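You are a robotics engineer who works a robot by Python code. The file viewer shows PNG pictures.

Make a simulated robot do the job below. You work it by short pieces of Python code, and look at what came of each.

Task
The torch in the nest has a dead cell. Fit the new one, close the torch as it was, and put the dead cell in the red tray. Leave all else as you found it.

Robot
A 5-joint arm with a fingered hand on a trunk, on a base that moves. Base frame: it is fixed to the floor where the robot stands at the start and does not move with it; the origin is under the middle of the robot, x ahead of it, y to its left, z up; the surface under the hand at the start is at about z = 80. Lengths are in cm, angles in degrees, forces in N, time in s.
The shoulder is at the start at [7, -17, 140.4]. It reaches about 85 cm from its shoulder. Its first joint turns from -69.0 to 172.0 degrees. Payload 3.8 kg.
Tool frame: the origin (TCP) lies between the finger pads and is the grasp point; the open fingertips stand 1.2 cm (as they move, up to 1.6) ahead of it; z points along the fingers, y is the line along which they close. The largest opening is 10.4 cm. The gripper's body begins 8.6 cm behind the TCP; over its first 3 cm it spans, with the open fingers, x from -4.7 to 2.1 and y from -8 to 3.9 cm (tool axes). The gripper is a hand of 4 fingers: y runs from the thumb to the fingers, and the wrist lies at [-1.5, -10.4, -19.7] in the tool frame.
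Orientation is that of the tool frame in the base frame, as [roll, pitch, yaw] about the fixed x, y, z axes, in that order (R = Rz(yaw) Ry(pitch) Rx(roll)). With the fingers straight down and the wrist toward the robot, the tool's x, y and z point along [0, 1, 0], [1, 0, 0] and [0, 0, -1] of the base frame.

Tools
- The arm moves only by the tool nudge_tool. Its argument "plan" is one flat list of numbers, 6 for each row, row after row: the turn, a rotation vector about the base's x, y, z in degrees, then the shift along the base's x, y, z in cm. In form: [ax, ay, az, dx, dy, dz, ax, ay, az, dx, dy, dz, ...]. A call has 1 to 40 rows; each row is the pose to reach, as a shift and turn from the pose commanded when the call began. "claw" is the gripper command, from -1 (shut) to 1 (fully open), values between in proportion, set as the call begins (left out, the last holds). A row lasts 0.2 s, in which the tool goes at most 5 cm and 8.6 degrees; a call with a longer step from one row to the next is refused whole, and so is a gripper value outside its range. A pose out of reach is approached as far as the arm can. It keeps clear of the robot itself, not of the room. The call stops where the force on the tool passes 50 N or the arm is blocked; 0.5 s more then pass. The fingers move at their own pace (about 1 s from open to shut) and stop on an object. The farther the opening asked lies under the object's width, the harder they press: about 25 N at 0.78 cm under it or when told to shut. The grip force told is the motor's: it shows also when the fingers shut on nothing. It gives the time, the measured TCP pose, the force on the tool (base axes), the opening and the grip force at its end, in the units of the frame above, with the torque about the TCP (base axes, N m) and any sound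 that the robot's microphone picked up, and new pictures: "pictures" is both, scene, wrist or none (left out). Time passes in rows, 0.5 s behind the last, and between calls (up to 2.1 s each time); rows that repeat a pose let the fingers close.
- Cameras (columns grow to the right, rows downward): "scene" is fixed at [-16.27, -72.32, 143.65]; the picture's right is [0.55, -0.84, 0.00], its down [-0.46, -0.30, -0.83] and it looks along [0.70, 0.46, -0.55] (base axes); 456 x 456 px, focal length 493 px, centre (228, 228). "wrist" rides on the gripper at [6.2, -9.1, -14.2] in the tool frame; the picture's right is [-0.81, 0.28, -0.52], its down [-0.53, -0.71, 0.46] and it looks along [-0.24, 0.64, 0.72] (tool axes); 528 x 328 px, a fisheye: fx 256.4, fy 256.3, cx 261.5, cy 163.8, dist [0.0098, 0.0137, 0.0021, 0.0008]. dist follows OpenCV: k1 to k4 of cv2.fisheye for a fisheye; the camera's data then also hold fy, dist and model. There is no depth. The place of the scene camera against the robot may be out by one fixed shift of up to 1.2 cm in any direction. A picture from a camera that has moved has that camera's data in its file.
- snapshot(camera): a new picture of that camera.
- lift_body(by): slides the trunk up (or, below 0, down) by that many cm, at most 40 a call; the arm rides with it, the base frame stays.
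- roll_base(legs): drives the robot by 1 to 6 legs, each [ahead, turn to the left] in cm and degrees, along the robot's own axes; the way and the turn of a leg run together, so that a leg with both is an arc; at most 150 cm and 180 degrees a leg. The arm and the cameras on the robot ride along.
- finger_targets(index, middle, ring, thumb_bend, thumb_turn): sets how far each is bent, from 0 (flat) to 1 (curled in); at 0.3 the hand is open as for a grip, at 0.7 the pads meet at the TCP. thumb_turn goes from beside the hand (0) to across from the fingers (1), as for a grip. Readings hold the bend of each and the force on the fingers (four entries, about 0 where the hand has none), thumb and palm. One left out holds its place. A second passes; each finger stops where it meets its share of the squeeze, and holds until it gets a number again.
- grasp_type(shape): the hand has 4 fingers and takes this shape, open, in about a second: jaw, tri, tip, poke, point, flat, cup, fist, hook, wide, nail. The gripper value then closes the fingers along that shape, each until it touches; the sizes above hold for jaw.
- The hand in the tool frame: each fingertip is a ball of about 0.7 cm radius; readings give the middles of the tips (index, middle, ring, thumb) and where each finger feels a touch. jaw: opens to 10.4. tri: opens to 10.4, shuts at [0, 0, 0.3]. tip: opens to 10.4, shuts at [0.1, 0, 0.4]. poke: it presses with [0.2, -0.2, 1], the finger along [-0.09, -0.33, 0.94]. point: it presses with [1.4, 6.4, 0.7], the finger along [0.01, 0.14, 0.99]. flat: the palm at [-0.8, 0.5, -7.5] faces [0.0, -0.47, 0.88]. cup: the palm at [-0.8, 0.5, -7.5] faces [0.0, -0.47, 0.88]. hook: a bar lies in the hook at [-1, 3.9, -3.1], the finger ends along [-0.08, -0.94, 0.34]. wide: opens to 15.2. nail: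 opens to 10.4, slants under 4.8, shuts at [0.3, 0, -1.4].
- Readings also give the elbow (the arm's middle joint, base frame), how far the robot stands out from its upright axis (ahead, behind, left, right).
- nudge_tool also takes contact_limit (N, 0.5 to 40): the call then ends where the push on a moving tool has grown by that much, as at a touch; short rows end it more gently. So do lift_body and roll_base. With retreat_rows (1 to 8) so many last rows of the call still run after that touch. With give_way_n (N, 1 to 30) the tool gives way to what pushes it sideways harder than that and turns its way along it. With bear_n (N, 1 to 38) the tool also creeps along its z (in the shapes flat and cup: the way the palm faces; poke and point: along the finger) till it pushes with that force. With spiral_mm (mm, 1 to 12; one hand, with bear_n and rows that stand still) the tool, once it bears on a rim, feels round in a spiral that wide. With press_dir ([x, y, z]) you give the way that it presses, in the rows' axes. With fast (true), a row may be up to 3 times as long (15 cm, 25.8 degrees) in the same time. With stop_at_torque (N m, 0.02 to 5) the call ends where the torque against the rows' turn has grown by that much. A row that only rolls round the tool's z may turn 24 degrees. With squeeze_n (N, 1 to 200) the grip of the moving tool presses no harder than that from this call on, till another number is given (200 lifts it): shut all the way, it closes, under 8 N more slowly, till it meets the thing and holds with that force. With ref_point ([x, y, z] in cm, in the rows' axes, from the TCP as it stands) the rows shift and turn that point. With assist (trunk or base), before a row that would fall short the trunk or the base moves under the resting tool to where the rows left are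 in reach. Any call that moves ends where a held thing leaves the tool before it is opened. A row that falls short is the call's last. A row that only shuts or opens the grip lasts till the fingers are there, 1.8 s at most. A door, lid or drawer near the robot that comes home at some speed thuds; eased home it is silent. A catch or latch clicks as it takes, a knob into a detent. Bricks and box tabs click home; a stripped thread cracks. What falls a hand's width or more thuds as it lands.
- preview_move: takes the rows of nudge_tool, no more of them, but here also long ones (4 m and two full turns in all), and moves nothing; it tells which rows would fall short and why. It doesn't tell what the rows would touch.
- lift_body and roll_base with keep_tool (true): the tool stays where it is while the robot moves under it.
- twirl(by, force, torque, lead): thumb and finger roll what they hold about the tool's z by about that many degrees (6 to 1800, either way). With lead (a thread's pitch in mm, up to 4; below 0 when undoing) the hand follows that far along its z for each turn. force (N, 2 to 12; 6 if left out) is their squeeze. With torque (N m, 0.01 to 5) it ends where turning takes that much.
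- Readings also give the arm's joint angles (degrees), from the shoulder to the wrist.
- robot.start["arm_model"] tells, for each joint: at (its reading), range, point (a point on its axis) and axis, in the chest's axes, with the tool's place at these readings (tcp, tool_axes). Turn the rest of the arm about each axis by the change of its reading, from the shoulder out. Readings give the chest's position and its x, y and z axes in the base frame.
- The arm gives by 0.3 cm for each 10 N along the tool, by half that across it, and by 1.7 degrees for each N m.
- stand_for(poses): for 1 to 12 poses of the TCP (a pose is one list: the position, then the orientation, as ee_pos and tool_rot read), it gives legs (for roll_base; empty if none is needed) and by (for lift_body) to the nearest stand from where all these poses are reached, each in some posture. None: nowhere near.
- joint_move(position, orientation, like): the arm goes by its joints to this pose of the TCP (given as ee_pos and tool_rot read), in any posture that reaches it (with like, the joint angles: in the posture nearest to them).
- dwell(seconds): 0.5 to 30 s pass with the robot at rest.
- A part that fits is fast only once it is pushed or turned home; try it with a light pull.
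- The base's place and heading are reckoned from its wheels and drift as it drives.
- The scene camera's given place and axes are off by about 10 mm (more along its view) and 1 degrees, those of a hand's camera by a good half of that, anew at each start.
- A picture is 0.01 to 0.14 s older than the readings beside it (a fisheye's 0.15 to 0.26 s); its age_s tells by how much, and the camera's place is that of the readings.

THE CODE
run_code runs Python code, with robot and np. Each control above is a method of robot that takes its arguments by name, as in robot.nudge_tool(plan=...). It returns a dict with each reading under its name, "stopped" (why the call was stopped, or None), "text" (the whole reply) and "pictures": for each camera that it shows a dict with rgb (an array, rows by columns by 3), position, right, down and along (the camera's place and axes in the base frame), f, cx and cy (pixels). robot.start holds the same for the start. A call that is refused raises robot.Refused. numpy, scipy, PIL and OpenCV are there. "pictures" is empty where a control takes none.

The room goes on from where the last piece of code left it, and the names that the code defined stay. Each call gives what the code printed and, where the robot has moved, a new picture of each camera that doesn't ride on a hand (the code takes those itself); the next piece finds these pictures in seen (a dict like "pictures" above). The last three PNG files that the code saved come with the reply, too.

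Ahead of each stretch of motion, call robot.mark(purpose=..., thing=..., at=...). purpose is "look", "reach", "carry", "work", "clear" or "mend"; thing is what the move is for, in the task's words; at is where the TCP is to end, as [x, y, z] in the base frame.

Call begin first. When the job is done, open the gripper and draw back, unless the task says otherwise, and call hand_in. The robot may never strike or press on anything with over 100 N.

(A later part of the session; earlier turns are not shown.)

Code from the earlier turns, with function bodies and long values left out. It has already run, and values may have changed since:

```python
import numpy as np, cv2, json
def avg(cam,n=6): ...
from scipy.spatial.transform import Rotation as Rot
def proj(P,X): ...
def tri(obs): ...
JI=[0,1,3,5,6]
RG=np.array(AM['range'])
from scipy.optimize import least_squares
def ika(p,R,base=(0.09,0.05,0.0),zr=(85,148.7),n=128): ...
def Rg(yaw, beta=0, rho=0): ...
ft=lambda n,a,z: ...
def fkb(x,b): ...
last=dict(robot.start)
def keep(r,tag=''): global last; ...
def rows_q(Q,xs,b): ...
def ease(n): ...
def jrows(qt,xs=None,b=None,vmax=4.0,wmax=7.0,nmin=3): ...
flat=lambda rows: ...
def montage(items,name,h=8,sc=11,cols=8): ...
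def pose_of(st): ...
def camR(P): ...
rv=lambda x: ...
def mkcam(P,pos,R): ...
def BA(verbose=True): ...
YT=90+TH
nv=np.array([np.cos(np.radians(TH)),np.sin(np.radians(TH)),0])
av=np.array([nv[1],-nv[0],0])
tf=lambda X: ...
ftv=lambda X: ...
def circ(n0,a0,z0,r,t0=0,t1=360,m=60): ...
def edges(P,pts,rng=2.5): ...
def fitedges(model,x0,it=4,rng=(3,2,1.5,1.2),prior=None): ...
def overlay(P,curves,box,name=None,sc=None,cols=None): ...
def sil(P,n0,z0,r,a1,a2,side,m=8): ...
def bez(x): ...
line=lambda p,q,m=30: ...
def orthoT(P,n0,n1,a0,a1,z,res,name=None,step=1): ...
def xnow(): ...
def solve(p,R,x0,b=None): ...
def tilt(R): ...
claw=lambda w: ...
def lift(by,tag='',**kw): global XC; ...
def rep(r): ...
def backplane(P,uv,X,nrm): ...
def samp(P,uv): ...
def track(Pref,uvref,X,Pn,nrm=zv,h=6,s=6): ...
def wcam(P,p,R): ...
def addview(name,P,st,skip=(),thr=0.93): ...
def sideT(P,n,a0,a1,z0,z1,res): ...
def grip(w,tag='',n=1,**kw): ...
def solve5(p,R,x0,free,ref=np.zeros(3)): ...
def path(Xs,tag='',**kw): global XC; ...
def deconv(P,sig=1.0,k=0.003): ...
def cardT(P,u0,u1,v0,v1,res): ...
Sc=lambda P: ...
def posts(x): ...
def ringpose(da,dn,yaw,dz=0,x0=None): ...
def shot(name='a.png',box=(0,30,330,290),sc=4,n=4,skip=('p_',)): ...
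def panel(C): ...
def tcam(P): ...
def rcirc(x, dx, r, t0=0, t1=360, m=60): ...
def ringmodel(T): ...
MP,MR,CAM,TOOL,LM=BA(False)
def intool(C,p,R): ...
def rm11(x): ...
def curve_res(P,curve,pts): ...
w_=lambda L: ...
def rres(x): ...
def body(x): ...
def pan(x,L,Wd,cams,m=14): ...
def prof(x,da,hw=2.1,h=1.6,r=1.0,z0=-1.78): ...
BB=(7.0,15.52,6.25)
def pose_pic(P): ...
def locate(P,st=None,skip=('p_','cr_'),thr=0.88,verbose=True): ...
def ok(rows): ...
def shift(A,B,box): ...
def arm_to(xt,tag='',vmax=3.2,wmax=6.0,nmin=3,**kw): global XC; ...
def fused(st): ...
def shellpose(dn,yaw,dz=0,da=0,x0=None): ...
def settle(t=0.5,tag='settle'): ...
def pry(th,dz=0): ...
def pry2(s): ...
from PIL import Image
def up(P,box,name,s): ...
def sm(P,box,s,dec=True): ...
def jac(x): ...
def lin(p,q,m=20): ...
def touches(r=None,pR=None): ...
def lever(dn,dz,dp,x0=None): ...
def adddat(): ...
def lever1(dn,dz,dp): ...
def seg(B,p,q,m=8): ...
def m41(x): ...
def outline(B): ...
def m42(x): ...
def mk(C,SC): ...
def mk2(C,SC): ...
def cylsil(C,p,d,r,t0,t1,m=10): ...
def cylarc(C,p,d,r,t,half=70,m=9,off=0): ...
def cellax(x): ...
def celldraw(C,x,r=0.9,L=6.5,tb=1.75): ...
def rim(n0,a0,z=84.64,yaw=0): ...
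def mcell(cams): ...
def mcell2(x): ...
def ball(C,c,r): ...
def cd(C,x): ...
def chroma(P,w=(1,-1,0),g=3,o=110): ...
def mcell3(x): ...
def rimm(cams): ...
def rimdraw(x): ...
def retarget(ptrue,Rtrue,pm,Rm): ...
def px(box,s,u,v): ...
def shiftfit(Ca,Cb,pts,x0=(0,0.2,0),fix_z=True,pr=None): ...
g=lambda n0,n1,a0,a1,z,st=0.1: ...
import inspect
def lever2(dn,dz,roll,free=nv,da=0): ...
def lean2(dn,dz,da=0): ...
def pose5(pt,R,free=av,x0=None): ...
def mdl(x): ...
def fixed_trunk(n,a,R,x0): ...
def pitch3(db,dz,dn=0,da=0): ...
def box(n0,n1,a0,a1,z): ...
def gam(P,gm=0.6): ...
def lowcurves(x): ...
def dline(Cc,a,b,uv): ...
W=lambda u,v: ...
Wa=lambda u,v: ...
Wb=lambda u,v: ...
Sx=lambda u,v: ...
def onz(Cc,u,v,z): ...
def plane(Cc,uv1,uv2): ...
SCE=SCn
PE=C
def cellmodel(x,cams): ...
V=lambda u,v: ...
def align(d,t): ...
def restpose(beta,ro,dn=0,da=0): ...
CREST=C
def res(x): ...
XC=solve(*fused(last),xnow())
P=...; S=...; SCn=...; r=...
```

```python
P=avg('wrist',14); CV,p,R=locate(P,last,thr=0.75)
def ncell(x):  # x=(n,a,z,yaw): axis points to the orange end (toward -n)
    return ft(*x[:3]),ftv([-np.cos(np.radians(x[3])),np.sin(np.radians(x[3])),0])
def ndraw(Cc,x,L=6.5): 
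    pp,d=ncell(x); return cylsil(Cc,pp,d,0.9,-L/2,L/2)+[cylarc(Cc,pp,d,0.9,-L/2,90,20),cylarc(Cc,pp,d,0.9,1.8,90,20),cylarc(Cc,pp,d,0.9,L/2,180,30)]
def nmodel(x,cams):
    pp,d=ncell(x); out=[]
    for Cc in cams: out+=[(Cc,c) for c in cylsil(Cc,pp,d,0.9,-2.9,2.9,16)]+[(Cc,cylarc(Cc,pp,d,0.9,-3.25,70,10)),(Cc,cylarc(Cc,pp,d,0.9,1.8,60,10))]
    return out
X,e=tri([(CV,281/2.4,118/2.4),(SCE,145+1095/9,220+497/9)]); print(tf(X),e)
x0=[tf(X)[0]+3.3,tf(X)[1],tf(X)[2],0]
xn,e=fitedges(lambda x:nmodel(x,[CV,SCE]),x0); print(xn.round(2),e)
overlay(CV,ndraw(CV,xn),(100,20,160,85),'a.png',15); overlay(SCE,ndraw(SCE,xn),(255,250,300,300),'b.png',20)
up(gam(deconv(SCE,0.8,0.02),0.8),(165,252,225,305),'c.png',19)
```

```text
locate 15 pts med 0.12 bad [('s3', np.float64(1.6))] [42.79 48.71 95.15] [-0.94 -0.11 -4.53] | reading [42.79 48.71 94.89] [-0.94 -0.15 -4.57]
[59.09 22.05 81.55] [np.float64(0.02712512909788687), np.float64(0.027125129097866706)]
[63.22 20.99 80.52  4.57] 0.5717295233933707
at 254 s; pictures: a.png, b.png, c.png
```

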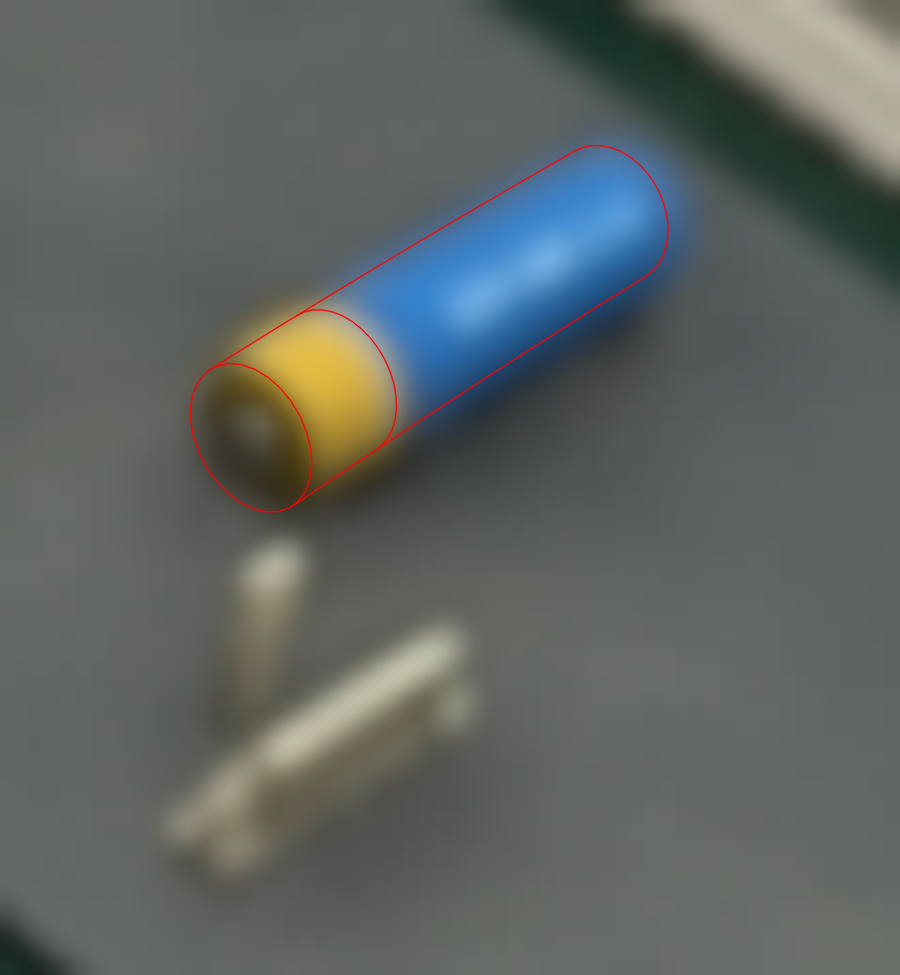

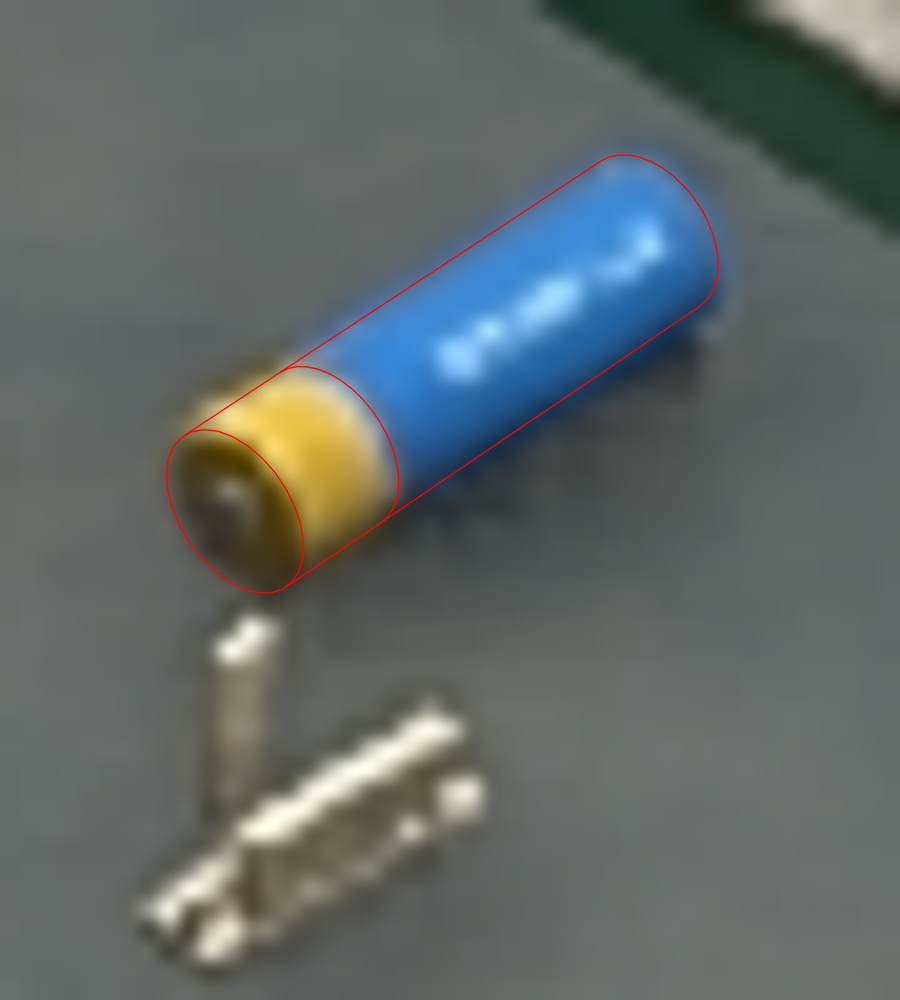

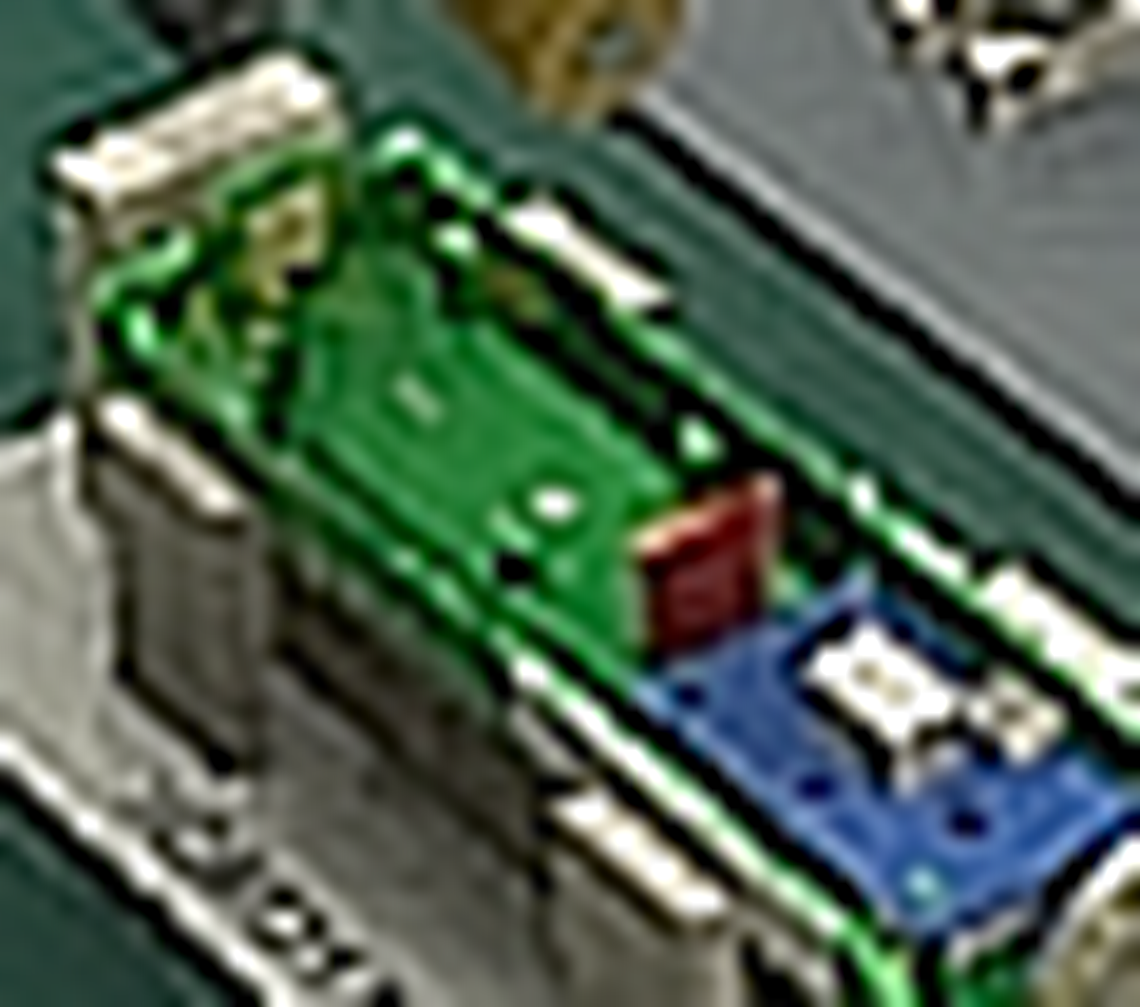

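```python
cand={k:v for k,v in CAM.items()}; cand['CREST']=CREST; cand['PE']=PE
for k,v in list(globals().items()):
    if isinstance(v,dict) and 'rgb' in v and 'position' in v and k not in ('P','S','C','Pl','Sl','D','Cf','CC','Cc','SCn'): cand.setdefault(k,v)
tiles=[]
for k,Cc in cand.items():
    if Cc['rgb'].shape[1]!=528: continue
    uv=proj(Cc,ft(62.3,21.8,81.6))[0]
    if 15<uv[0]<513 and 15<uv[1]<313:
        u,v=uv.astype(int); im=Image.fromarray(Cc['rgb']).crop((u-30,v-30,u+30,v+30)).resize((240,240),Image.LANCZOS); a=np.array(im); cv2.putText(a,str(k),(5,20),0,0.7,(255,255,0),2); tiles.append(a); print(k,tf(Cc['position']))
while len(tiles)%5: tiles.append(tiles[0]*0)
Image.fromarray(np.vstack([np.hstack(tiles[i:i+5]) for i in range(0,len(tiles),5)])).save('a.png')
```

```text
W0 [ 46.1   47.68 118.81]
W1 [ 30.92  39.81 109.14]
W2 [ 37.47  19.34 109.04]
W3 [ 36.51  21.5  108.03]
W4 [36.45 21.55 99.19]
W11 [47.46 36.04 99.99]
W10 [36.2  25.31 98.83]
PE [ 35.58  15.05 105.11]
W5 [36.56 21.26 99.32]
W6 [36.68 21.89 99.29]
C6 [36.4  22.16 99.2 ]
W7 [36.69 22.18 99.21]
C7 [36.38 22.42 99.08]
C8 [36.4  22.84 98.95]
C9 [36.71 23.39 98.88]
W9 [36.71 23.39 98.88]
C10 [36.17 25.28 98.9 ]
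C11 [ 47.53  36.2  100.05]
W12 [47.55 35.41 99.61]
C12 [47.38 35.76 99.42]
W13 [47.78 35.4  99.42]
C14 [ 40.71  23.47 106.95]
W14 [ 40.79  22.71 106.92]
W15 [ 36.42  12.02 104.74]
C15 [ 36.37  12.22 104.72]
W16 [36.47 12.1  99.83]
C16 [36.35 12.29 99.78]
W17 [36.46 12.08 99.82]
C17 [36.33 12.32 99.69]
W18 [ 36.55  12.07 100.23]
C18 [ 36.26  12.35 100.11]
W19 [36.89 11.78 99.69]
C19 [36.69 11.99 99.54]
W20 [36.91 11.87 99.87]
C20 [36.75 12.02 99.87]
W21 [37.11 11.75 99.28]
C21 [36.95 11.96 99.32]
W22 [37.24 11.88 99.93]
C22 [37.   12.02 99.55]
W23 [36.82 11.63 99.69]
C23 [36.7  11.88 99.63]
W24 [ 36.91  11.58 102.96]
C24 [ 36.81  11.86 102.97]
W25 [ 35.51  19.11 104.67]
C25 [ 35.42  19.15 104.4 ]
W26 [35.54 19.17 99.4 ]
C26 [35.41 19.18 99.33]
W27 [35.25 19.23 99.31]
C27 [35.11 19.24 99.05]
W28 [35.08 19.25 99.12]
C28 [34.94 19.41 98.96]
W29 [34.85 19.47 99.4 ]
C29 [34.66 19.55 99.16]
W30 [34.88 19.43 99.44]
C30 [34.74 19.51 99.22]
W31 [34.2  19.59 99.39]
C31 [34.03 19.65 99.11]
W32 [33.36 20.74 98.49]
C32 [33.21 20.66 98.12]
W33 [32.88 21.47 98.1 ]
C33 [32.71 21.45 97.78]
Pw [32.88 21.47 98.1 ]
C34 [ 36.61  14.54 101.27]
W34 [ 36.89  14.24 101.6 ]
D34 [ 36.61  14.54 101.27]
C35 [ 36.84  14.45 100.7 ]
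C36 [ 36.4   14.96 100.61]
C37 [ 36.88  15.65 100.83]
C38 [ 37.    15.83 100.87]
C39 [ 36.86  16.32 101.18]
C40 [ 36.05  17.94 100.85]
C41 [ 35.3   19.32 100.79]
W41 [ 35.51  19.37 100.94]
D41 [ 35.3   19.32 100.79]
W42 [ 36.41  18.96 100.6 ]
C42 [ 36.12  19.01 100.43]
W43 [ 36.45  18.81 100.54]
C43 [ 36.3   18.91 100.41]
C44 [ 36.79  12.81 100.12]
W45 [36.97 12.67 99.99]
C45 [36.78 12.88 99.9 ]
W46 [ 36.91  12.7  101.91]
C46 [ 36.65  12.83 101.93]
W47 [ 37.43  32.95 109.36]
C47 [ 37.38  33.29 109.25]
W48 [37.41 32.89 96.65]
W49 [37.64 32.99 95.44]
C49 [37.33 33.25 95.31]
W50 [37.63 33.   95.42]
C50 [37.29 33.23 95.28]
D47 [ 37.38  33.29 109.25]
W51 [ 36.66   9.01 105.39]
C51 [ 36.56   9.43 105.33]
K47 [ 37.38  33.29 109.25]
K51 [ 36.56   9.43 105.33]
W52 [ 36.6    8.86 101.05]
C52 [ 36.44   9.08 100.89]
W53 [36.81  8.87 99.98]
C53 [36.54  9.08 99.95]
W54 [36.54  9.05 99.74]
C54 [36.44  9.17 99.65]
W55 [ 36.69   9.18 100.33]
C55 [ 36.45   9.34 100.24]
W55b [ 36.69   9.18 100.33]
W56 [ 36.7   13.09 102.65]
C56 [ 36.56  13.22 102.51]
W57 [ 36.69  13.53 100.79]
C57 [ 36.48  13.71 100.61]
W60 [ 36.01  16.99 100.79]
C60 [ 35.81  17.05 100.53]
W61 [ 35.56  18.4  100.75]
C61 [ 35.36  18.52 100.45]
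W62 [ 36.71  13.81 102.77]
C62 [ 36.47  13.92 102.59]
W63 [36.65 13.68 99.14]
C63 [36.41 13.86 98.97]
W64 [36.61 13.68 99.1 ]
C64 [36.43 13.9  98.94]
W66 [36.53 13.65 99.12]
C66 [36.42 13.8  98.97]
W67 [ 36.39  15.48 100.03]
C67 [36.26 15.52 99.88]
W68 [36.55 10.27 99.28]
C68 [36.46 10.95 99.08]
CV [ 32.73  43.43 109.02]
at 254 s; pictures: none, as the robot has not moved
```

```python
tiles=[]
for k in ('W0','W1','C11','C12','C14','C47','C49','C51','C15','C24','PE','C56'):
    Cc=cand[k]; u,v=proj(Cc,ft(62.3,21.8,81.6))[0].astype(int); a=np.array(Image.fromarray(Cc['rgb']).crop((u-30,v-30,u+30,v+30)).resize((300,300),Image.LANCZOS)); cv2.putText(a,str(k),(5,20),0,0.7,(255,255,0),2); tiles.append(a)
Image.fromarray(np.vstack([np.hstack(tiles[i:i+4]) for i in range(0,12,4)])).save('a.png')
```

```text
at 254 s; pictures: a.png
```

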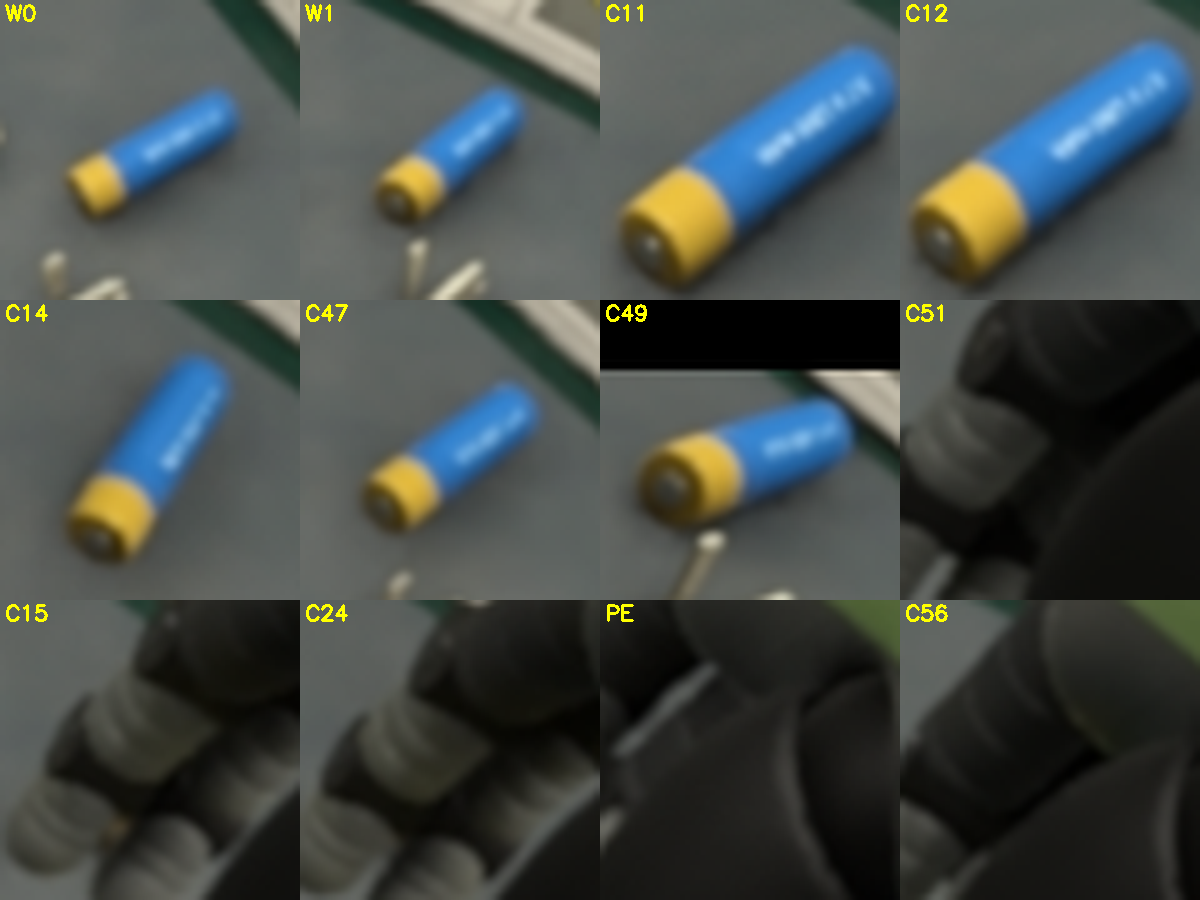

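```python
views=[cand[k] for k in ('W0','W1','C11','C12','C14','C47','C49')]+[CV,SCE]
def blob(Cc,kind):
    u,v=proj(Cc,ft(62.3,21.8,81.6))[0].astype(int); u0,v0=u-34,max(v-30,0); im=Cc['rgb'][v0:v+30,u0:u+34].astype(float)
    if kind=='blue': w=np.clip((im[...,2]-im[...,0])/(im[...,2]+im[...,0]+10)/0.3-0.25,0,1)
    else: w=np.clip((im[...,0]-im[...,2])/(im[...,2]+im[...,0]+10)/0.35-0.3,0,1)*(im[...,0]>im[...,1])*(im[...,0]>30)
    from scipy.ndimage import label
    lb,n_=label(w>0.3); k=np.argmax([(lb==i).sum() for i in range(1,n_+1)])+1
    from scipy.ndimage import binary_dilation,binary_fill_holes
    m=binary_fill_holes(lb==k); w=np.where(m,np.maximum(w,0.0),w*binary_dilation(m)); yy,xx=np.mgrid[:w.shape[0],:w.shape[1]]
    return (Cc,u0+0.5+(w*xx).sum()/w.sum(),v0+0.5+(w*yy).sum()/w.sum())
for kind in ('blue','orange'):
    X,e=tri([blob(Cc,kind) for Cc in views]); print(kind,tf(X),np.round(e,2))
xn,e=fitedges(lambda x:nmodel(x,views),[62.3,21.7,81.7,0]); print(xn.round(2),e)
tiles=[]
for Cc in views[:8]:
    u,v=proj(Cc,ft(62.3,21.8,81.6))[0].astype(int); tiles.append(overlay(Cc,ndraw(Cc,xn),(u-30,v-30,u+30,v+30),None,5))
Image.fromarray(np.vstack([np.hstack(tiles[i:i+4]) for i in range(0,8,4)])).save('a.png')
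```

```text
blue [63.33 21.96 81.74] [0.14 0.08 0.22 0.07 0.2  0.08 0.16 0.04 0.03]
orange [59.97 21.96 81.44] [0.15 0.04 0.18 0.06 0.04 0.02 0.03 0.02 0.03]
[62.32 21.77 81.43  3.8 ] 0.6421000047134612
at 254 s; pictures: a.png
```

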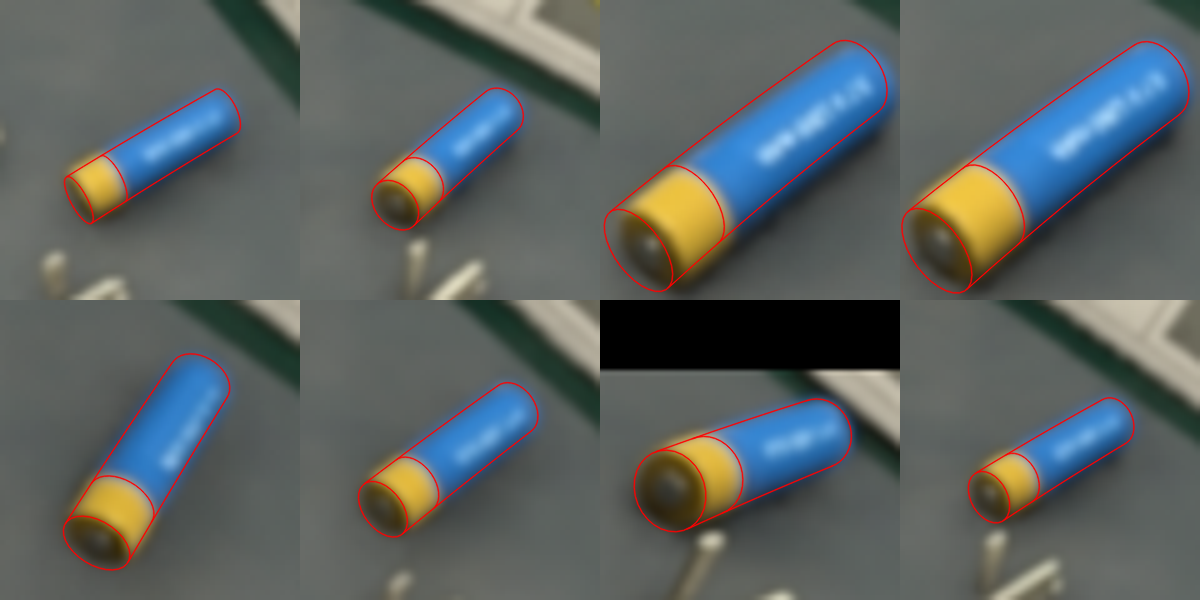

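```python
NC=np.array([62.35,21.85,81.38]); ncy=3.0
pN,dN=ncell(np.r_[NC,ncy])
for yw in (YT-90+3,YT-90-3): print(yw,(Rg(yw)[:,0]@-dN).round(4))
YN=max((YT-90+ncy,YT-90-ncy),key=lambda yw:Rg(yw)[:,0]@-dN)
PIN=np.array([0.2,0.0,-0.95])
for be in (0,5,10):
    RN=Rg(YN,be,0); pNt=pN+np.array([0,0,0.08])-RN@PIN
    print(be,[(s_[0].round(0).tolist(),round(s_[1])) for s_ in ika(pNt,RN,BB)])
RN=Rg(YN,5,0); pNt=pN+np.array([0,0,0.08])-RN@PIN; XN=ika(pNt,RN,BB)[0][0]
HP=np.array([[0,0,1.1],[0,6,1.1],[0,-6,1.1],[-3.3,3,-2.5],[6.2,-9.1,-12],[-4.7,-8,-8.6],[2.1,3.9,-8.6],[-1.5,-10.4,-15]])
for s_ in np.linspace(0,1,11):
    x_=XC+(np.r_[XN[:5],XC[5]]-XC)*s_; p_,R_=fkb(x_,BB); Q=np.array([tf(p_+R_@h) for h in HP]); print(tf(p_).round(1),'low',Q[:,2].min().round(1),'max n',Q[:,0].max().round(1),'tool z',tf(R_[:,2]).round(2))
```

```text
-12.599999999999994 1.0
-18.599999999999994 0.9945
0 [([15.0, 38.0, 62.0, -86.0, 96.0, 131.0], 29)]
5 [([12.0, 38.0, 64.0, -81.0, 101.0, 132.0], 34)]
10 [([8.0, 39.0, 67.0, -77.0, 106.0, 133.0], 38)]
[42.8 48.8 95.4] low 94.2 max n 48.8 tool z [ 0.02 -0.   -1.  ]
[45.1 49.1 92.5] low 90.9 max n 51.1 tool z [ 0.09  0.04 -1.  ]
[47.3 48.9 89.9] low 87.9 max n 53.2 tool z [ 0.14  0.08 -0.99]
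[49.5 47.9 87.6] low 85.3 max n 55.0 tool z [ 0.18  0.11 -0.98]
[51.6 46.2 85.6] low 83.2 max n 56.6 tool z [ 0.2   0.13 -0.97]
[53.7 43.8 84.1] low 81.6 max n 57.9 tool z [ 0.2   0.14 -0.97]
[55.6 40.7 83. ] low 80.6 max n 59.2 tool z [ 0.19  0.14 -0.97]
[57.6 36.8 82.5] low 80.4 max n 60.3 tool z [ 0.17  0.12 -0.98]
[59.3 32.3 82.8] low 80.9 max n 61.3 tool z [ 0.15  0.09 -0.98]
[60.9 27.3 83.9] low 82.4 max n 64.0 tool z [ 0.12  0.05 -0.99]
[62.2 21.9 85.8] low 84.7 max n 66.9 tool z [ 0.09 -0.   -1.  ]
at 254 s; pictures: none, as the robot has not moved
```

```python
from scipy.optimize import minimize
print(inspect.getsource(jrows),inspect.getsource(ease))
def bez(X0,Xv,X1,s): s=np.asarray(s)[:,None]; return (1-s)**2*X0+2*s*(1-s)*Xv+s**2*X1
def sdbox(q,lo,hi): dd=np.maximum(np.array(lo)-q,q-np.array(hi)); return np.linalg.norm(np.maximum(dd,0),axis=-1)+np.minimum(dd.max(-1),0)
OBS={'bezel':([53.9,41,80],[59.8,42.5,86.7]),'shell':([43.5,29.5,80],[52,47,83.1]),'torch':([42.9,10,80],[48.8,28.5,87.3]),'post':([55,23,80],[59,26,82.7]),'table':([38,-100,70],[120,150,81.6]),'dead':([42.4,44.7,80],[44.4,51.4,83.1])}
TFM=np.array([nv,av,[0,0,1.]])
def clear(x,HPs,skip=()):
    p_,R_=fkb(x,BB); Q=(p_+HPs@R_.T)@TFM.T
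    c=[sdbox(Q,*b).min() for k,b in OBS.items() if k not in skip]; c.append(((70.6+0.59*(Q[:,2]-80)-Q[:,0])*0.86).min()); return min(c)
print(tf(pNt),pNt@TFM.T)
def plan_via(X0,X1,HPs,need,skip=()):
    ss=np.linspace(0,1,21); X1=np.r_[X1[:5],X0[5]]
    def cost(v):
        Q=bez(X0,np.r_[v,X0[5]],X1,ss); c=np.array([clear(q,HPs,skip) for q in Q]); P_=np.array([fkb(q,BB)[0] for q in Q])
        lim=np.minimum(Q[:,:5]-RG[JI,0],RG[JI,1]-Q[:,:5]).min(1)
        return 30*np.sum(np.maximum(need-c,0)**2)+np.sum((v-(X0[:5]+X1[:5])/2)**2)*0.01+0.5*np.linalg.norm(np.diff(P_,axis=0),axis=1).sum()+np.sum(np.maximum(6-lim,0)**2)
    s=minimize(cost,(X0[:5]+X1[:5])/2,method='Powell',options=dict(xtol=0.3,ftol=1e-3)); return np.r_[s.x,X0[5]],X1
def bez_rows(X0,Xv,X1,vmax=3.2,wmax=6.0):
    for n in range(3,41):
        Q=bez(X0,Xv,X1,ease(n)); PR=[fkb(q,BB) for q in np.vstack([X0,Q])]
        dv=max(np.linalg.norm(a[0]-b[0]) for a,b in zip(PR,PR[1:])); dw=max(np.degrees(Rot.from_matrix(a[1]@b[1].T).magnitude()) for a,b in zip(PR,PR[1:]))
        if dv<=vmax and dw<=wmax: break
    return Q
HP2=np.vstack([HP,[[0,3,0.5],[0,-3,0.5],[-3.3,-0.5,-4]]])
Xv,X1=plan_via(XC,XN,HP2,3.0); Q=bez_rows(XC,Xv,X1); print(Xv.round(0),len(Q))
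for q in Q[::2]: p_,R_=fkb(q,BB); print(q[:5].round(0),tf(p_).round(1),round(clear(q,HP2),1),tf(R_[:,2]).round(2))
rows=rows_q(Q,XC,BB)
for dz in (-0.5,-0.25,0,0.25,0.5):
    R_=rows.copy(); R_[:,5]+=dz*np.minimum(1,ease(len(rows))*1.5); print(dz,ok(R_))
```

```text
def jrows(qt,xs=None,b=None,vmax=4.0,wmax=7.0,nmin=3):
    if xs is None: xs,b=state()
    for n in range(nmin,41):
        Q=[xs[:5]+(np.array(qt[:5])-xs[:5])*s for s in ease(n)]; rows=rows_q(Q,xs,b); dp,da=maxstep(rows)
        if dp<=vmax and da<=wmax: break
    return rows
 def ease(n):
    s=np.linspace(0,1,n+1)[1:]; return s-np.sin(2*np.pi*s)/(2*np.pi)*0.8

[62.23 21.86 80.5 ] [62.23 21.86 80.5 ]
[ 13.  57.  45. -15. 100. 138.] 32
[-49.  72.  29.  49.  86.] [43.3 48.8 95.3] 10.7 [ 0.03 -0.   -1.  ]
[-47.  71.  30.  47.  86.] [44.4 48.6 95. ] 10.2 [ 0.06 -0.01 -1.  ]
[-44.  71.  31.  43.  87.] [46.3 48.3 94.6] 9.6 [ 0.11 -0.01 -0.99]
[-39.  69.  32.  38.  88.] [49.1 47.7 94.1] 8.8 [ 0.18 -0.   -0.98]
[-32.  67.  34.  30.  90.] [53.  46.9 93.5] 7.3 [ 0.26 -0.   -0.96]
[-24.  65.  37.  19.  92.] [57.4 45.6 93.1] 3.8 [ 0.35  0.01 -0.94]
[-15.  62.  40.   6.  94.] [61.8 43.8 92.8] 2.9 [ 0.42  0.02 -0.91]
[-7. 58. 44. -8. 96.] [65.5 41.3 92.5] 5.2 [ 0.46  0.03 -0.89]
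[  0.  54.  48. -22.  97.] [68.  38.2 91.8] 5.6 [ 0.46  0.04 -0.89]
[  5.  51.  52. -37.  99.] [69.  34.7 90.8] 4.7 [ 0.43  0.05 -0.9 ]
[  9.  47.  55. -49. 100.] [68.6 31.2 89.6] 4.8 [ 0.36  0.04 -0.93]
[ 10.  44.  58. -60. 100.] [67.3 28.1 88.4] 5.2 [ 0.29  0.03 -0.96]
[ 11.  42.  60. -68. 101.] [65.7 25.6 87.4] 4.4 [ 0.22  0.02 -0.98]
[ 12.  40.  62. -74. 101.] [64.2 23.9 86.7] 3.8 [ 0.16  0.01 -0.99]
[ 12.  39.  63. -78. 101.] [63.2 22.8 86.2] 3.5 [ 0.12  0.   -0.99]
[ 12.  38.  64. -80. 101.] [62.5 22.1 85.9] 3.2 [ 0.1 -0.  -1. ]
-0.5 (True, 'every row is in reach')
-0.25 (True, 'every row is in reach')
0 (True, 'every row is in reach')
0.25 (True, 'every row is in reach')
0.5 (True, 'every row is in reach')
at 254 s; pictures: scene
```

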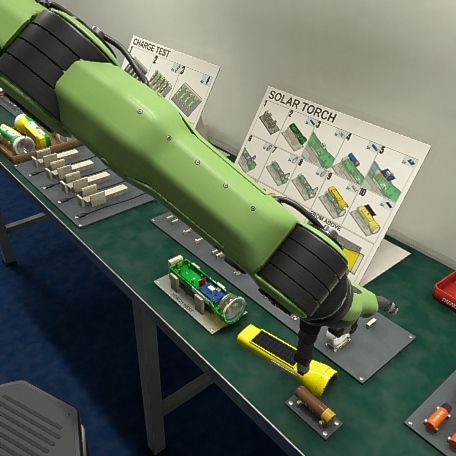

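```python
robot.mark(purpose='reach',thing='new cell',at=pNt.round(1).tolist())
r=keep(robot.grasp_type(shape='nail'),'nail'); rep(r)
def run_rows(Q,tag,dz=0,**kw):
    global XC
    rows=rows_q(Q,XC,BB); rows[:,5]+=dz*np.minimum(1,ease(len(rows))*1.5); o=ok(rows); assert o[0],o
    r=keep(robot.nudge_tool(plan=flat(rows),**kw),tag); short=any('out of reach' in k for k in r)
    if not r['stopped'] and not short: XC=np.r_[Q[-1][:5],XC[5]+dz]
    else: XC=solve(*fused(r),xnow())
    rep(r); return r
Q=bez_rows(XC,Xv,X1,4.0,7.2); print(len(Q))
r=run_rows(Q,'to new cell',claw=claw(3.0),squeeze_n=20); touches()
P=avg('wrist',6); up(gam(P,0.85),(0,0,528,328),'b.png',2.4)
S=avg('scene',8); SCn=Sc(S); up(gam(S,0.8),(215,205,335,315),'c.png',8)
```

```text
[nail] t=255.0 stop=None cmd [42.81 48.82 95.42] [-1.07  0.22 -4.45] meas [42.82 48.71 95.11] [-1.   -0.14 -4.4 ] F(n,a,z) [ 0.18 -0.47  0.5 ] T [ 0.   -0.03  0.01] w 9.21 gf 0.0 chest 137.87
     tips [[-0.04, 5.7, 0.32], [-0.9, -0.43, -4.79], [-2.44, -0.82, -5.05], [0.14, -5.92, 0.16]] ff [0.1, 0.1, 0.0, 0.0, 0.0, 0.1] {}
27
[to new cell] t=260.9 stop=None cmd [62.24 21.86 85.83] [-3.8   4.   86.94] meas [62.21 21.99 85.49] [-3.57  4.02 86.87] F(n,a,z) [ 0.22  0.04 -0.6 ] T [0.02 0.03 0.  ] w 3.02 gf 0.1 chest 137.86
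     tips [[0.2, 2.23, -1.41], [-0.92, -0.34, -4.64], [-2.53, -0.67, -5.5], [0.22, -2.31, -1.53]] ff [0.1, 0.0, 0.1, 0.0, 0.1, 0.0] {"joints allow a turn about the tool's z of": [10.0, 0.0]}
    I   0.1 N tip [62.41 24.22 86.91] off None
    M   0.0 N tip [60.88 21.74 90.04] off None
    R   0.1 N tip [59.19 21.5  90.76] off None
    T   0.1 N tip [62.18 19.69 87.04] off None
at 261 s; pictures: scene, b.png, c.png
```

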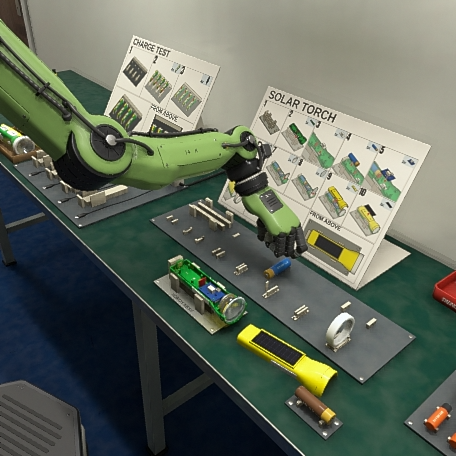

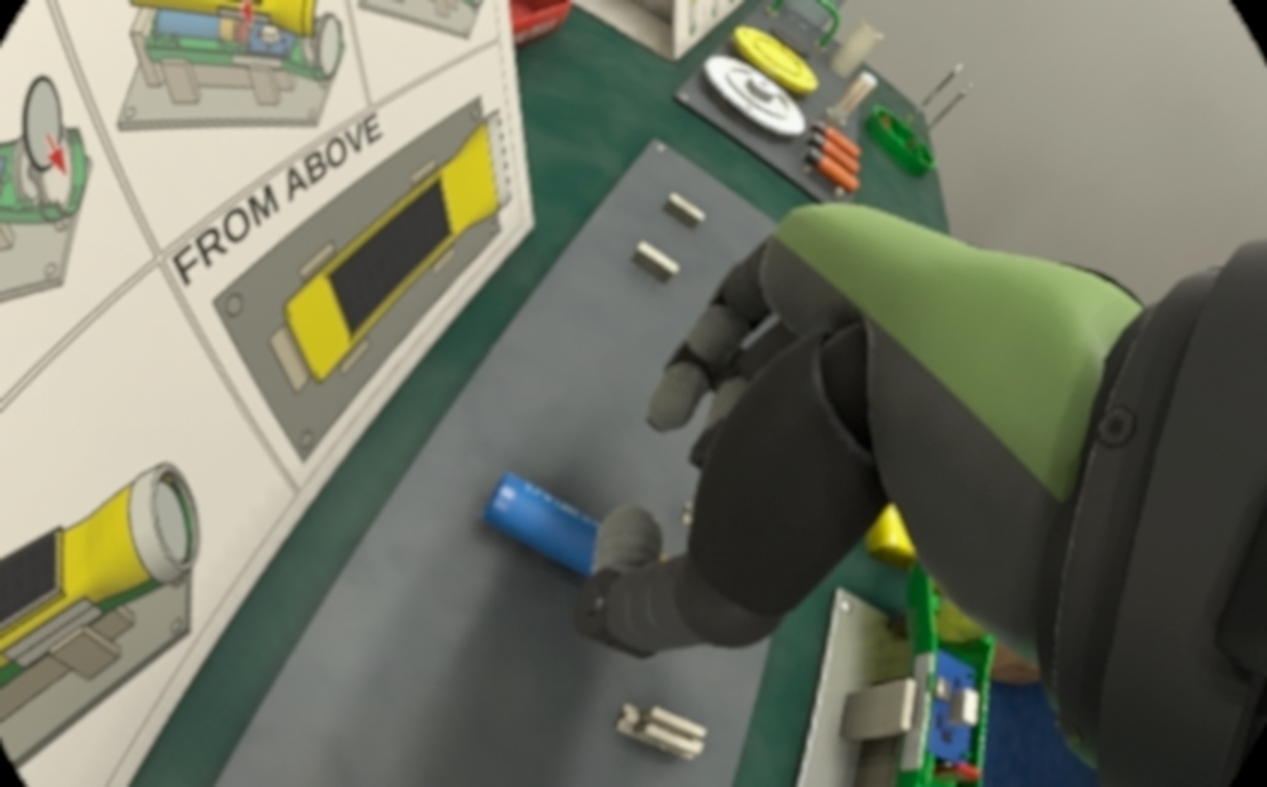

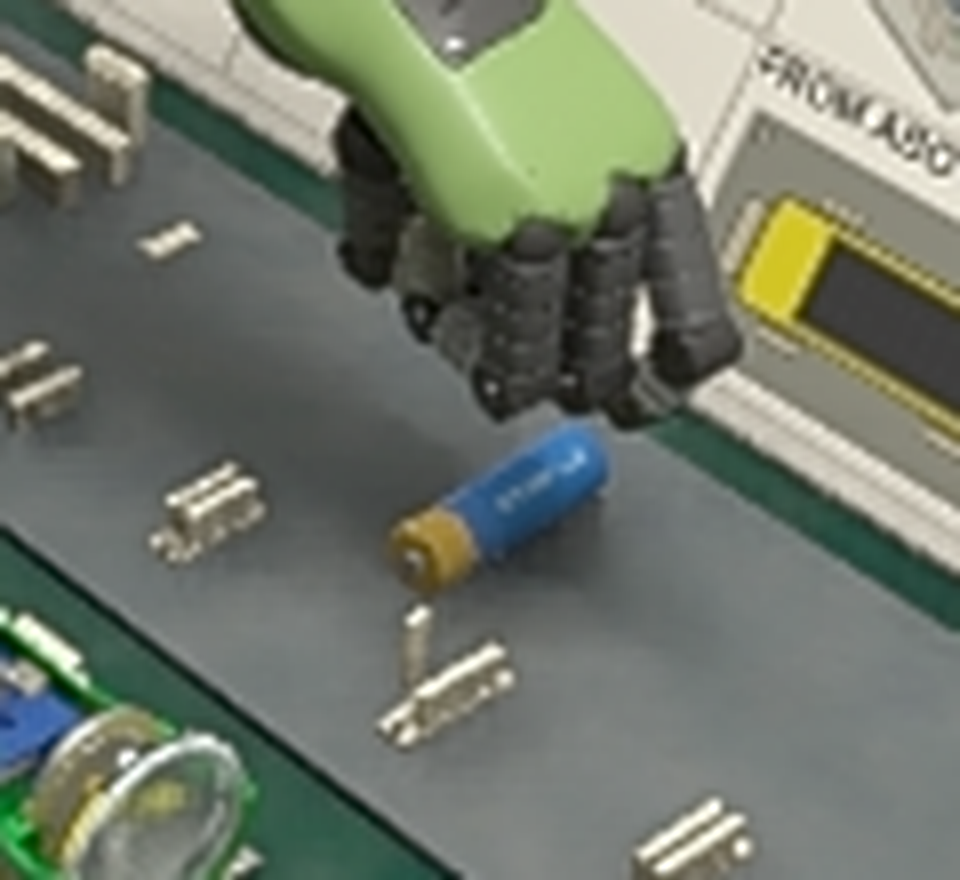

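```python
P=avg('wrist',10); pm,Rm=fused(last); Cf=wcam(P,pm,Rm)
lm=[LM[k][None] for k in ('m_fr','mc_nr','blk1','blk2','s3','s4','card_br','n_nr','post')]
def nm2(x): 
    pp,d=ncell([x[0],x[1],81.38,x[2]]); return [(Cf,c) for c in cylsil(Cf,pp,d,0.9,-3.0,0.2,14)]+[(Cf,cylarc(Cf,pp,d,0.9,-3.25,70,10))]
x,e=fitedges(nm2,[62.35,21.85,3.0]); print(x.round(2),e)
overlay(gam(Cf,0.85),ndraw(Cf,np.r_[NC,ncy])+lm,(170,40,400,328),'a.png',4)
overlay(gam(Cf,0.85),ndraw(Cf,[x[0],x[1],81.38,x[2]]),(190,180,290,260),'b.png',10)
print('pinch',tf(pm+Rm@PIN),'cell yaw vs tool x',np.degrees(np.arctan2(*(tf(-Rm[:,0])[[1,0]]*[1,-1]))))
```

```text
[62.01 21.69  1.8 ] 0.35991078823367234
pinch [62.33 21.99 86.45] cell yaw vs tool x 3.0632062704007166
at 261 s; pictures: a.png, b.png
```

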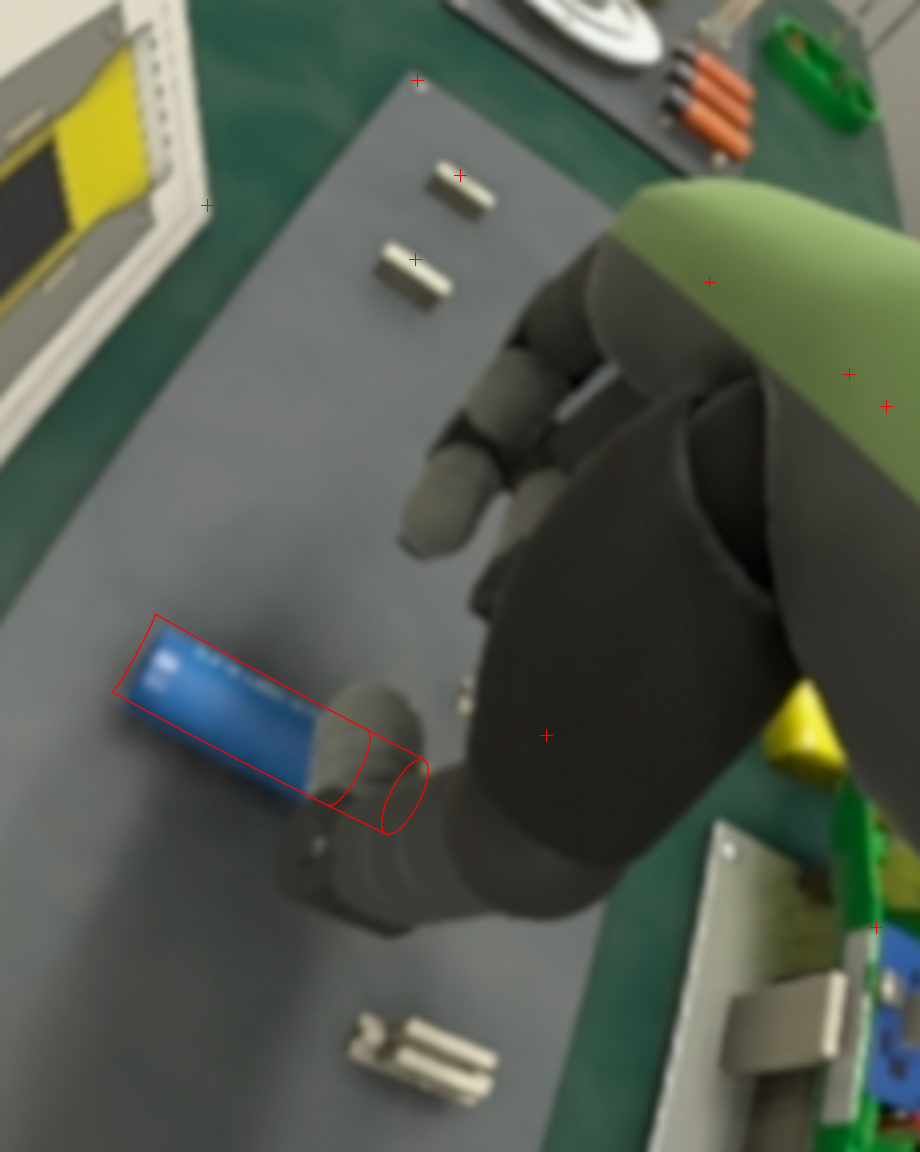

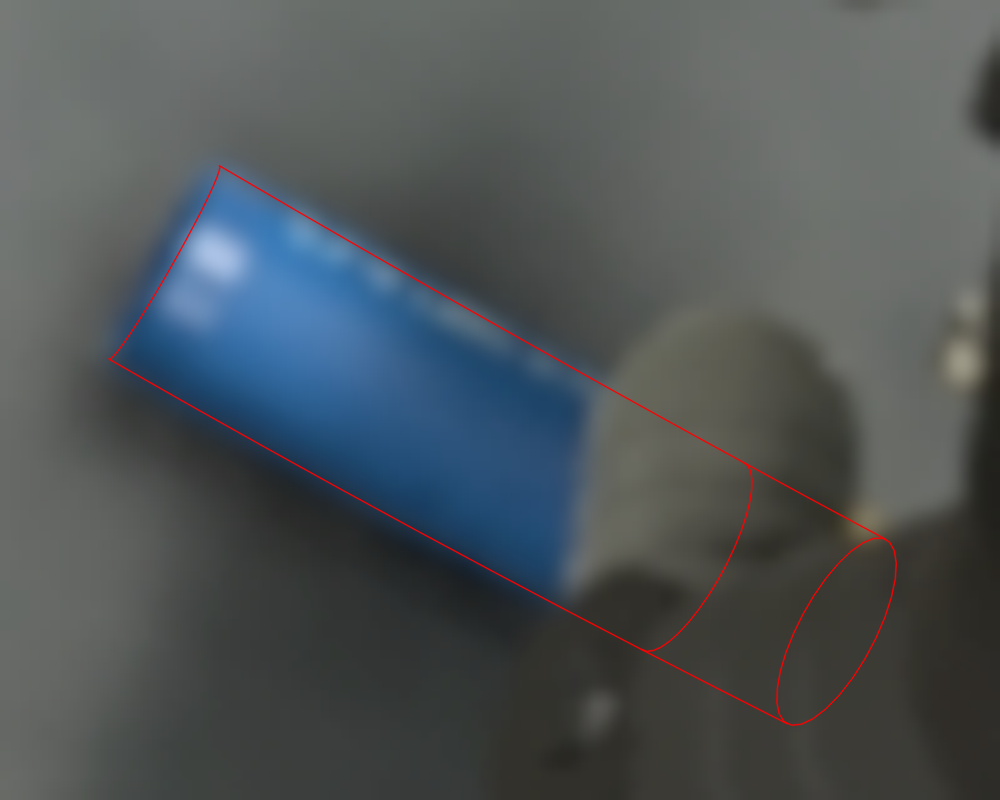

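```python
print({k:tf(v).round(1).tolist() for k,v in LM.items()})
obs=[(LM['blk1'],(170+417/4,40+270/4),0.7),(LM['blk2'],(170+466/4,40+186/4),0.7),(LM['m_fr'],(170+421/4,40+87/4),0.5)]
nfr=ft(2*45.8-tf(LM['n_nr'])[0],tf(LM['n_nr'])[1],tf(LM['n_nr'])[2]); obs.append((nfr,(170+729/4,40+850/4),0.6))
pp,d=ncell([x[0],x[1],81.38,x[2]]); pq,dq=ncell([62.32,21.82,81.38,2.3])
for t in (-3.25,0): obs.append((pq+t*dq,proj(Cf,pp+t*d)[0],1.0))
def res(y):
    Cc=wcam(P,pm+y[:3],rv(y[3:])@Rm); return np.r_[np.ravel([(proj(Cc,X)[0]-np.array(uv))/w for X,uv,w in obs]),y/[.25,.25,.25,.25,.25,.25]]
s=least_squares(res,np.zeros(6)); pt_,Rt_=pm+s.x[:3],rv(s.x[3:])@Rm; print(tf(s.x[:3]),s.x[3:].round(2),s.fun.round(1))
Cf=wcam(P,pt_,Rt_); x2,e=fitedges(nm2,[62.3,21.85,2.0]); print(x2.round(2),e,'pinch',tf(pt_+Rt_@PIN))
```

```text
{'m_nl': [53.7, -9.9, 80.5], 'm_fl': [67.7, -9.9, 80.5], 'm_nr': [53.8, 48.9, 80.5], 'm_fr': [67.8, 48.8, 80.5], 'n_nl': [42.2, 9.2, 80.5], 'n_nr': [42.3, 25.9, 80.5], 's1': [44.6, 44.8, 80.4], 's2': [42.0, 44.8, 80.4], 's3': [44.6, 51.4, 80.5], 's4': [42.0, 51.4, 80.5], 'm2': [52.8, 58.3, 80.5], 'card_bl': [70.6, -6.9, 80.5], 'card_br': [70.5, 35.3, 80.5], 'p_fl': [47.3, 13.7, 86.4], 'p_fr': [47.4, 22.0, 86.4], 'p_nr': [44.3, 22.0, 86.4], 'p_nl': [44.3, 13.7, 86.4], 'nc_nl': [41.6, 8.6, 80.5], 'nc_nr': [41.7, 26.6, 80.5], 'mc_nl': [52.7, -9.8, 80.9], 'mc_nr': [53.2, 49.5, 80.4], 'r_sw': [56.6, -6.4, 81.4], 'r_v1': [56.6, -0.5, 81.3], 'r_v2': [56.7, 3.7, 81.2], 'r_pcb': [56.6, 10.1, 81.4], 'r_lens': [56.5, 17.0, 81.9], 'r_blk': [64.5, 7.0, 80.7], 't1': [42.3, 14.8, 80.7], 'blk1': [64.5, 37.3, 81.6], 'blk2': [64.6, 42.8, 81.5], 'post': [56.9, 24.4, 82.6], 'cr_nl': [54.9, 40.8, 80.9], 'cr_nr': [54.9, 42.7, 80.8]}
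[0.29 0.12 0.07] [-0.1   0.03 -0.01] [ 1.2 -0.2 -0.6 -0.6  0.2  0.4 -0.1 -0.6 -0.6  0.5 -0.5  0.1  1.  -0.8  0.3 -0.4  0.1 -0. ]
[62.3  21.85  1.74] 0.3781083363161376 pinch [62.62 22.11 86.53]
at 261 s; pictures: none, as the robot has not moved
```

```python
pc_,Rc=fkb(XC,BB); p0=tf(pc_)
Xt,z=fixed_trunk(p0[0]-0.22,p0[1]-0.27,rv([0,0,-1.0])@Rc,XC) if True else None
print(z-p0[2],np.degrees(np.arctan2(*(tf(-fkb(Xt,BB)[1][:,0])[[1,0]]*[1,-1]))))
dzt=z-p0[2]; assert abs(dzt)<1
r=path([XC+(Xt-XC)*s_ for s_ in (0.5,1.0)],'trim')
r=lift(-(86.53+dzt-81.5),'down to cell',contact_limit=5); touches()
P=avg('wrist',6); pm,Rm=fused(last); Cf=wcam(P,pm,Rm); x,e=fitedges(nm2,[62.1,21.75,2.0]); print(x.round(2),e,'pinch',tf(pm+Rm@PIN))
overlay(gam(Cf,0.85),ndraw(Cf,[x[0],x[1],81.38,x[2]]),(180,120,330,260),'b.png',7)
S=avg('scene',8); SCn=Sc(S); up(gam(S,0.8),(245,225,315,300),'c.png',12)
```

```text
0.2353304315887783 1.998518230677876
[trim] t=261.6 stop=None cmd [62.02 21.59 86.07] [-3.85  3.97 87.94] meas [61.96 21.66 85.77] [-3.66  4.1  87.56] F(n,a,z) [-0.43  0.33  0.1 ] T [ 0.    0.   -0.01] w 3.02 gf 0.2 chest 137.86
     tips [[0.2, 2.23, -1.41], [-0.92, -0.34, -4.64], [-2.53, -0.67, -5.5], [0.22, -2.31, -1.53]] ff [0.1, 0.0, 0.1, 0.1, 0.1, 0.1] {"joints allow a turn about the tool's z of": [10.0, 0.0]}
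[down to cell] t=265.5 stop=None cmd [62.02 21.59 80.8 ] [-3.85  3.97 87.94] meas [62.   21.68 80.44] [-3.66  4.02 87.61] F(n,a,z) [0.35 0.52 0.2 ] T [-0.01  0.   -0.03] w 3.02 gf 0.0 chest 132.46
     tips [[0.2, 2.23, -1.41], [-0.92, -0.34, -4.64], [-2.53, -0.67, -5.5], [0.22, -2.31, -1.53]] ff [0.0, 0.0, 0.0, 0.0, 0.0, 0.0] {}
    I   0.0 N tip [62.17 23.91 81.86] off None
    M   0.0 N tip [60.68 21.4  84.99] off None
    R   0.0 N tip [58.99 21.14 85.7 ] off None
    T   0.0 N tip [62.   19.37 81.99] off None
[62.22 21.94  3.45] 0.5892086991836452 pinch [62.12 21.68 81.4 ]
at 266 s; pictures: scene, b.png, c.png
```

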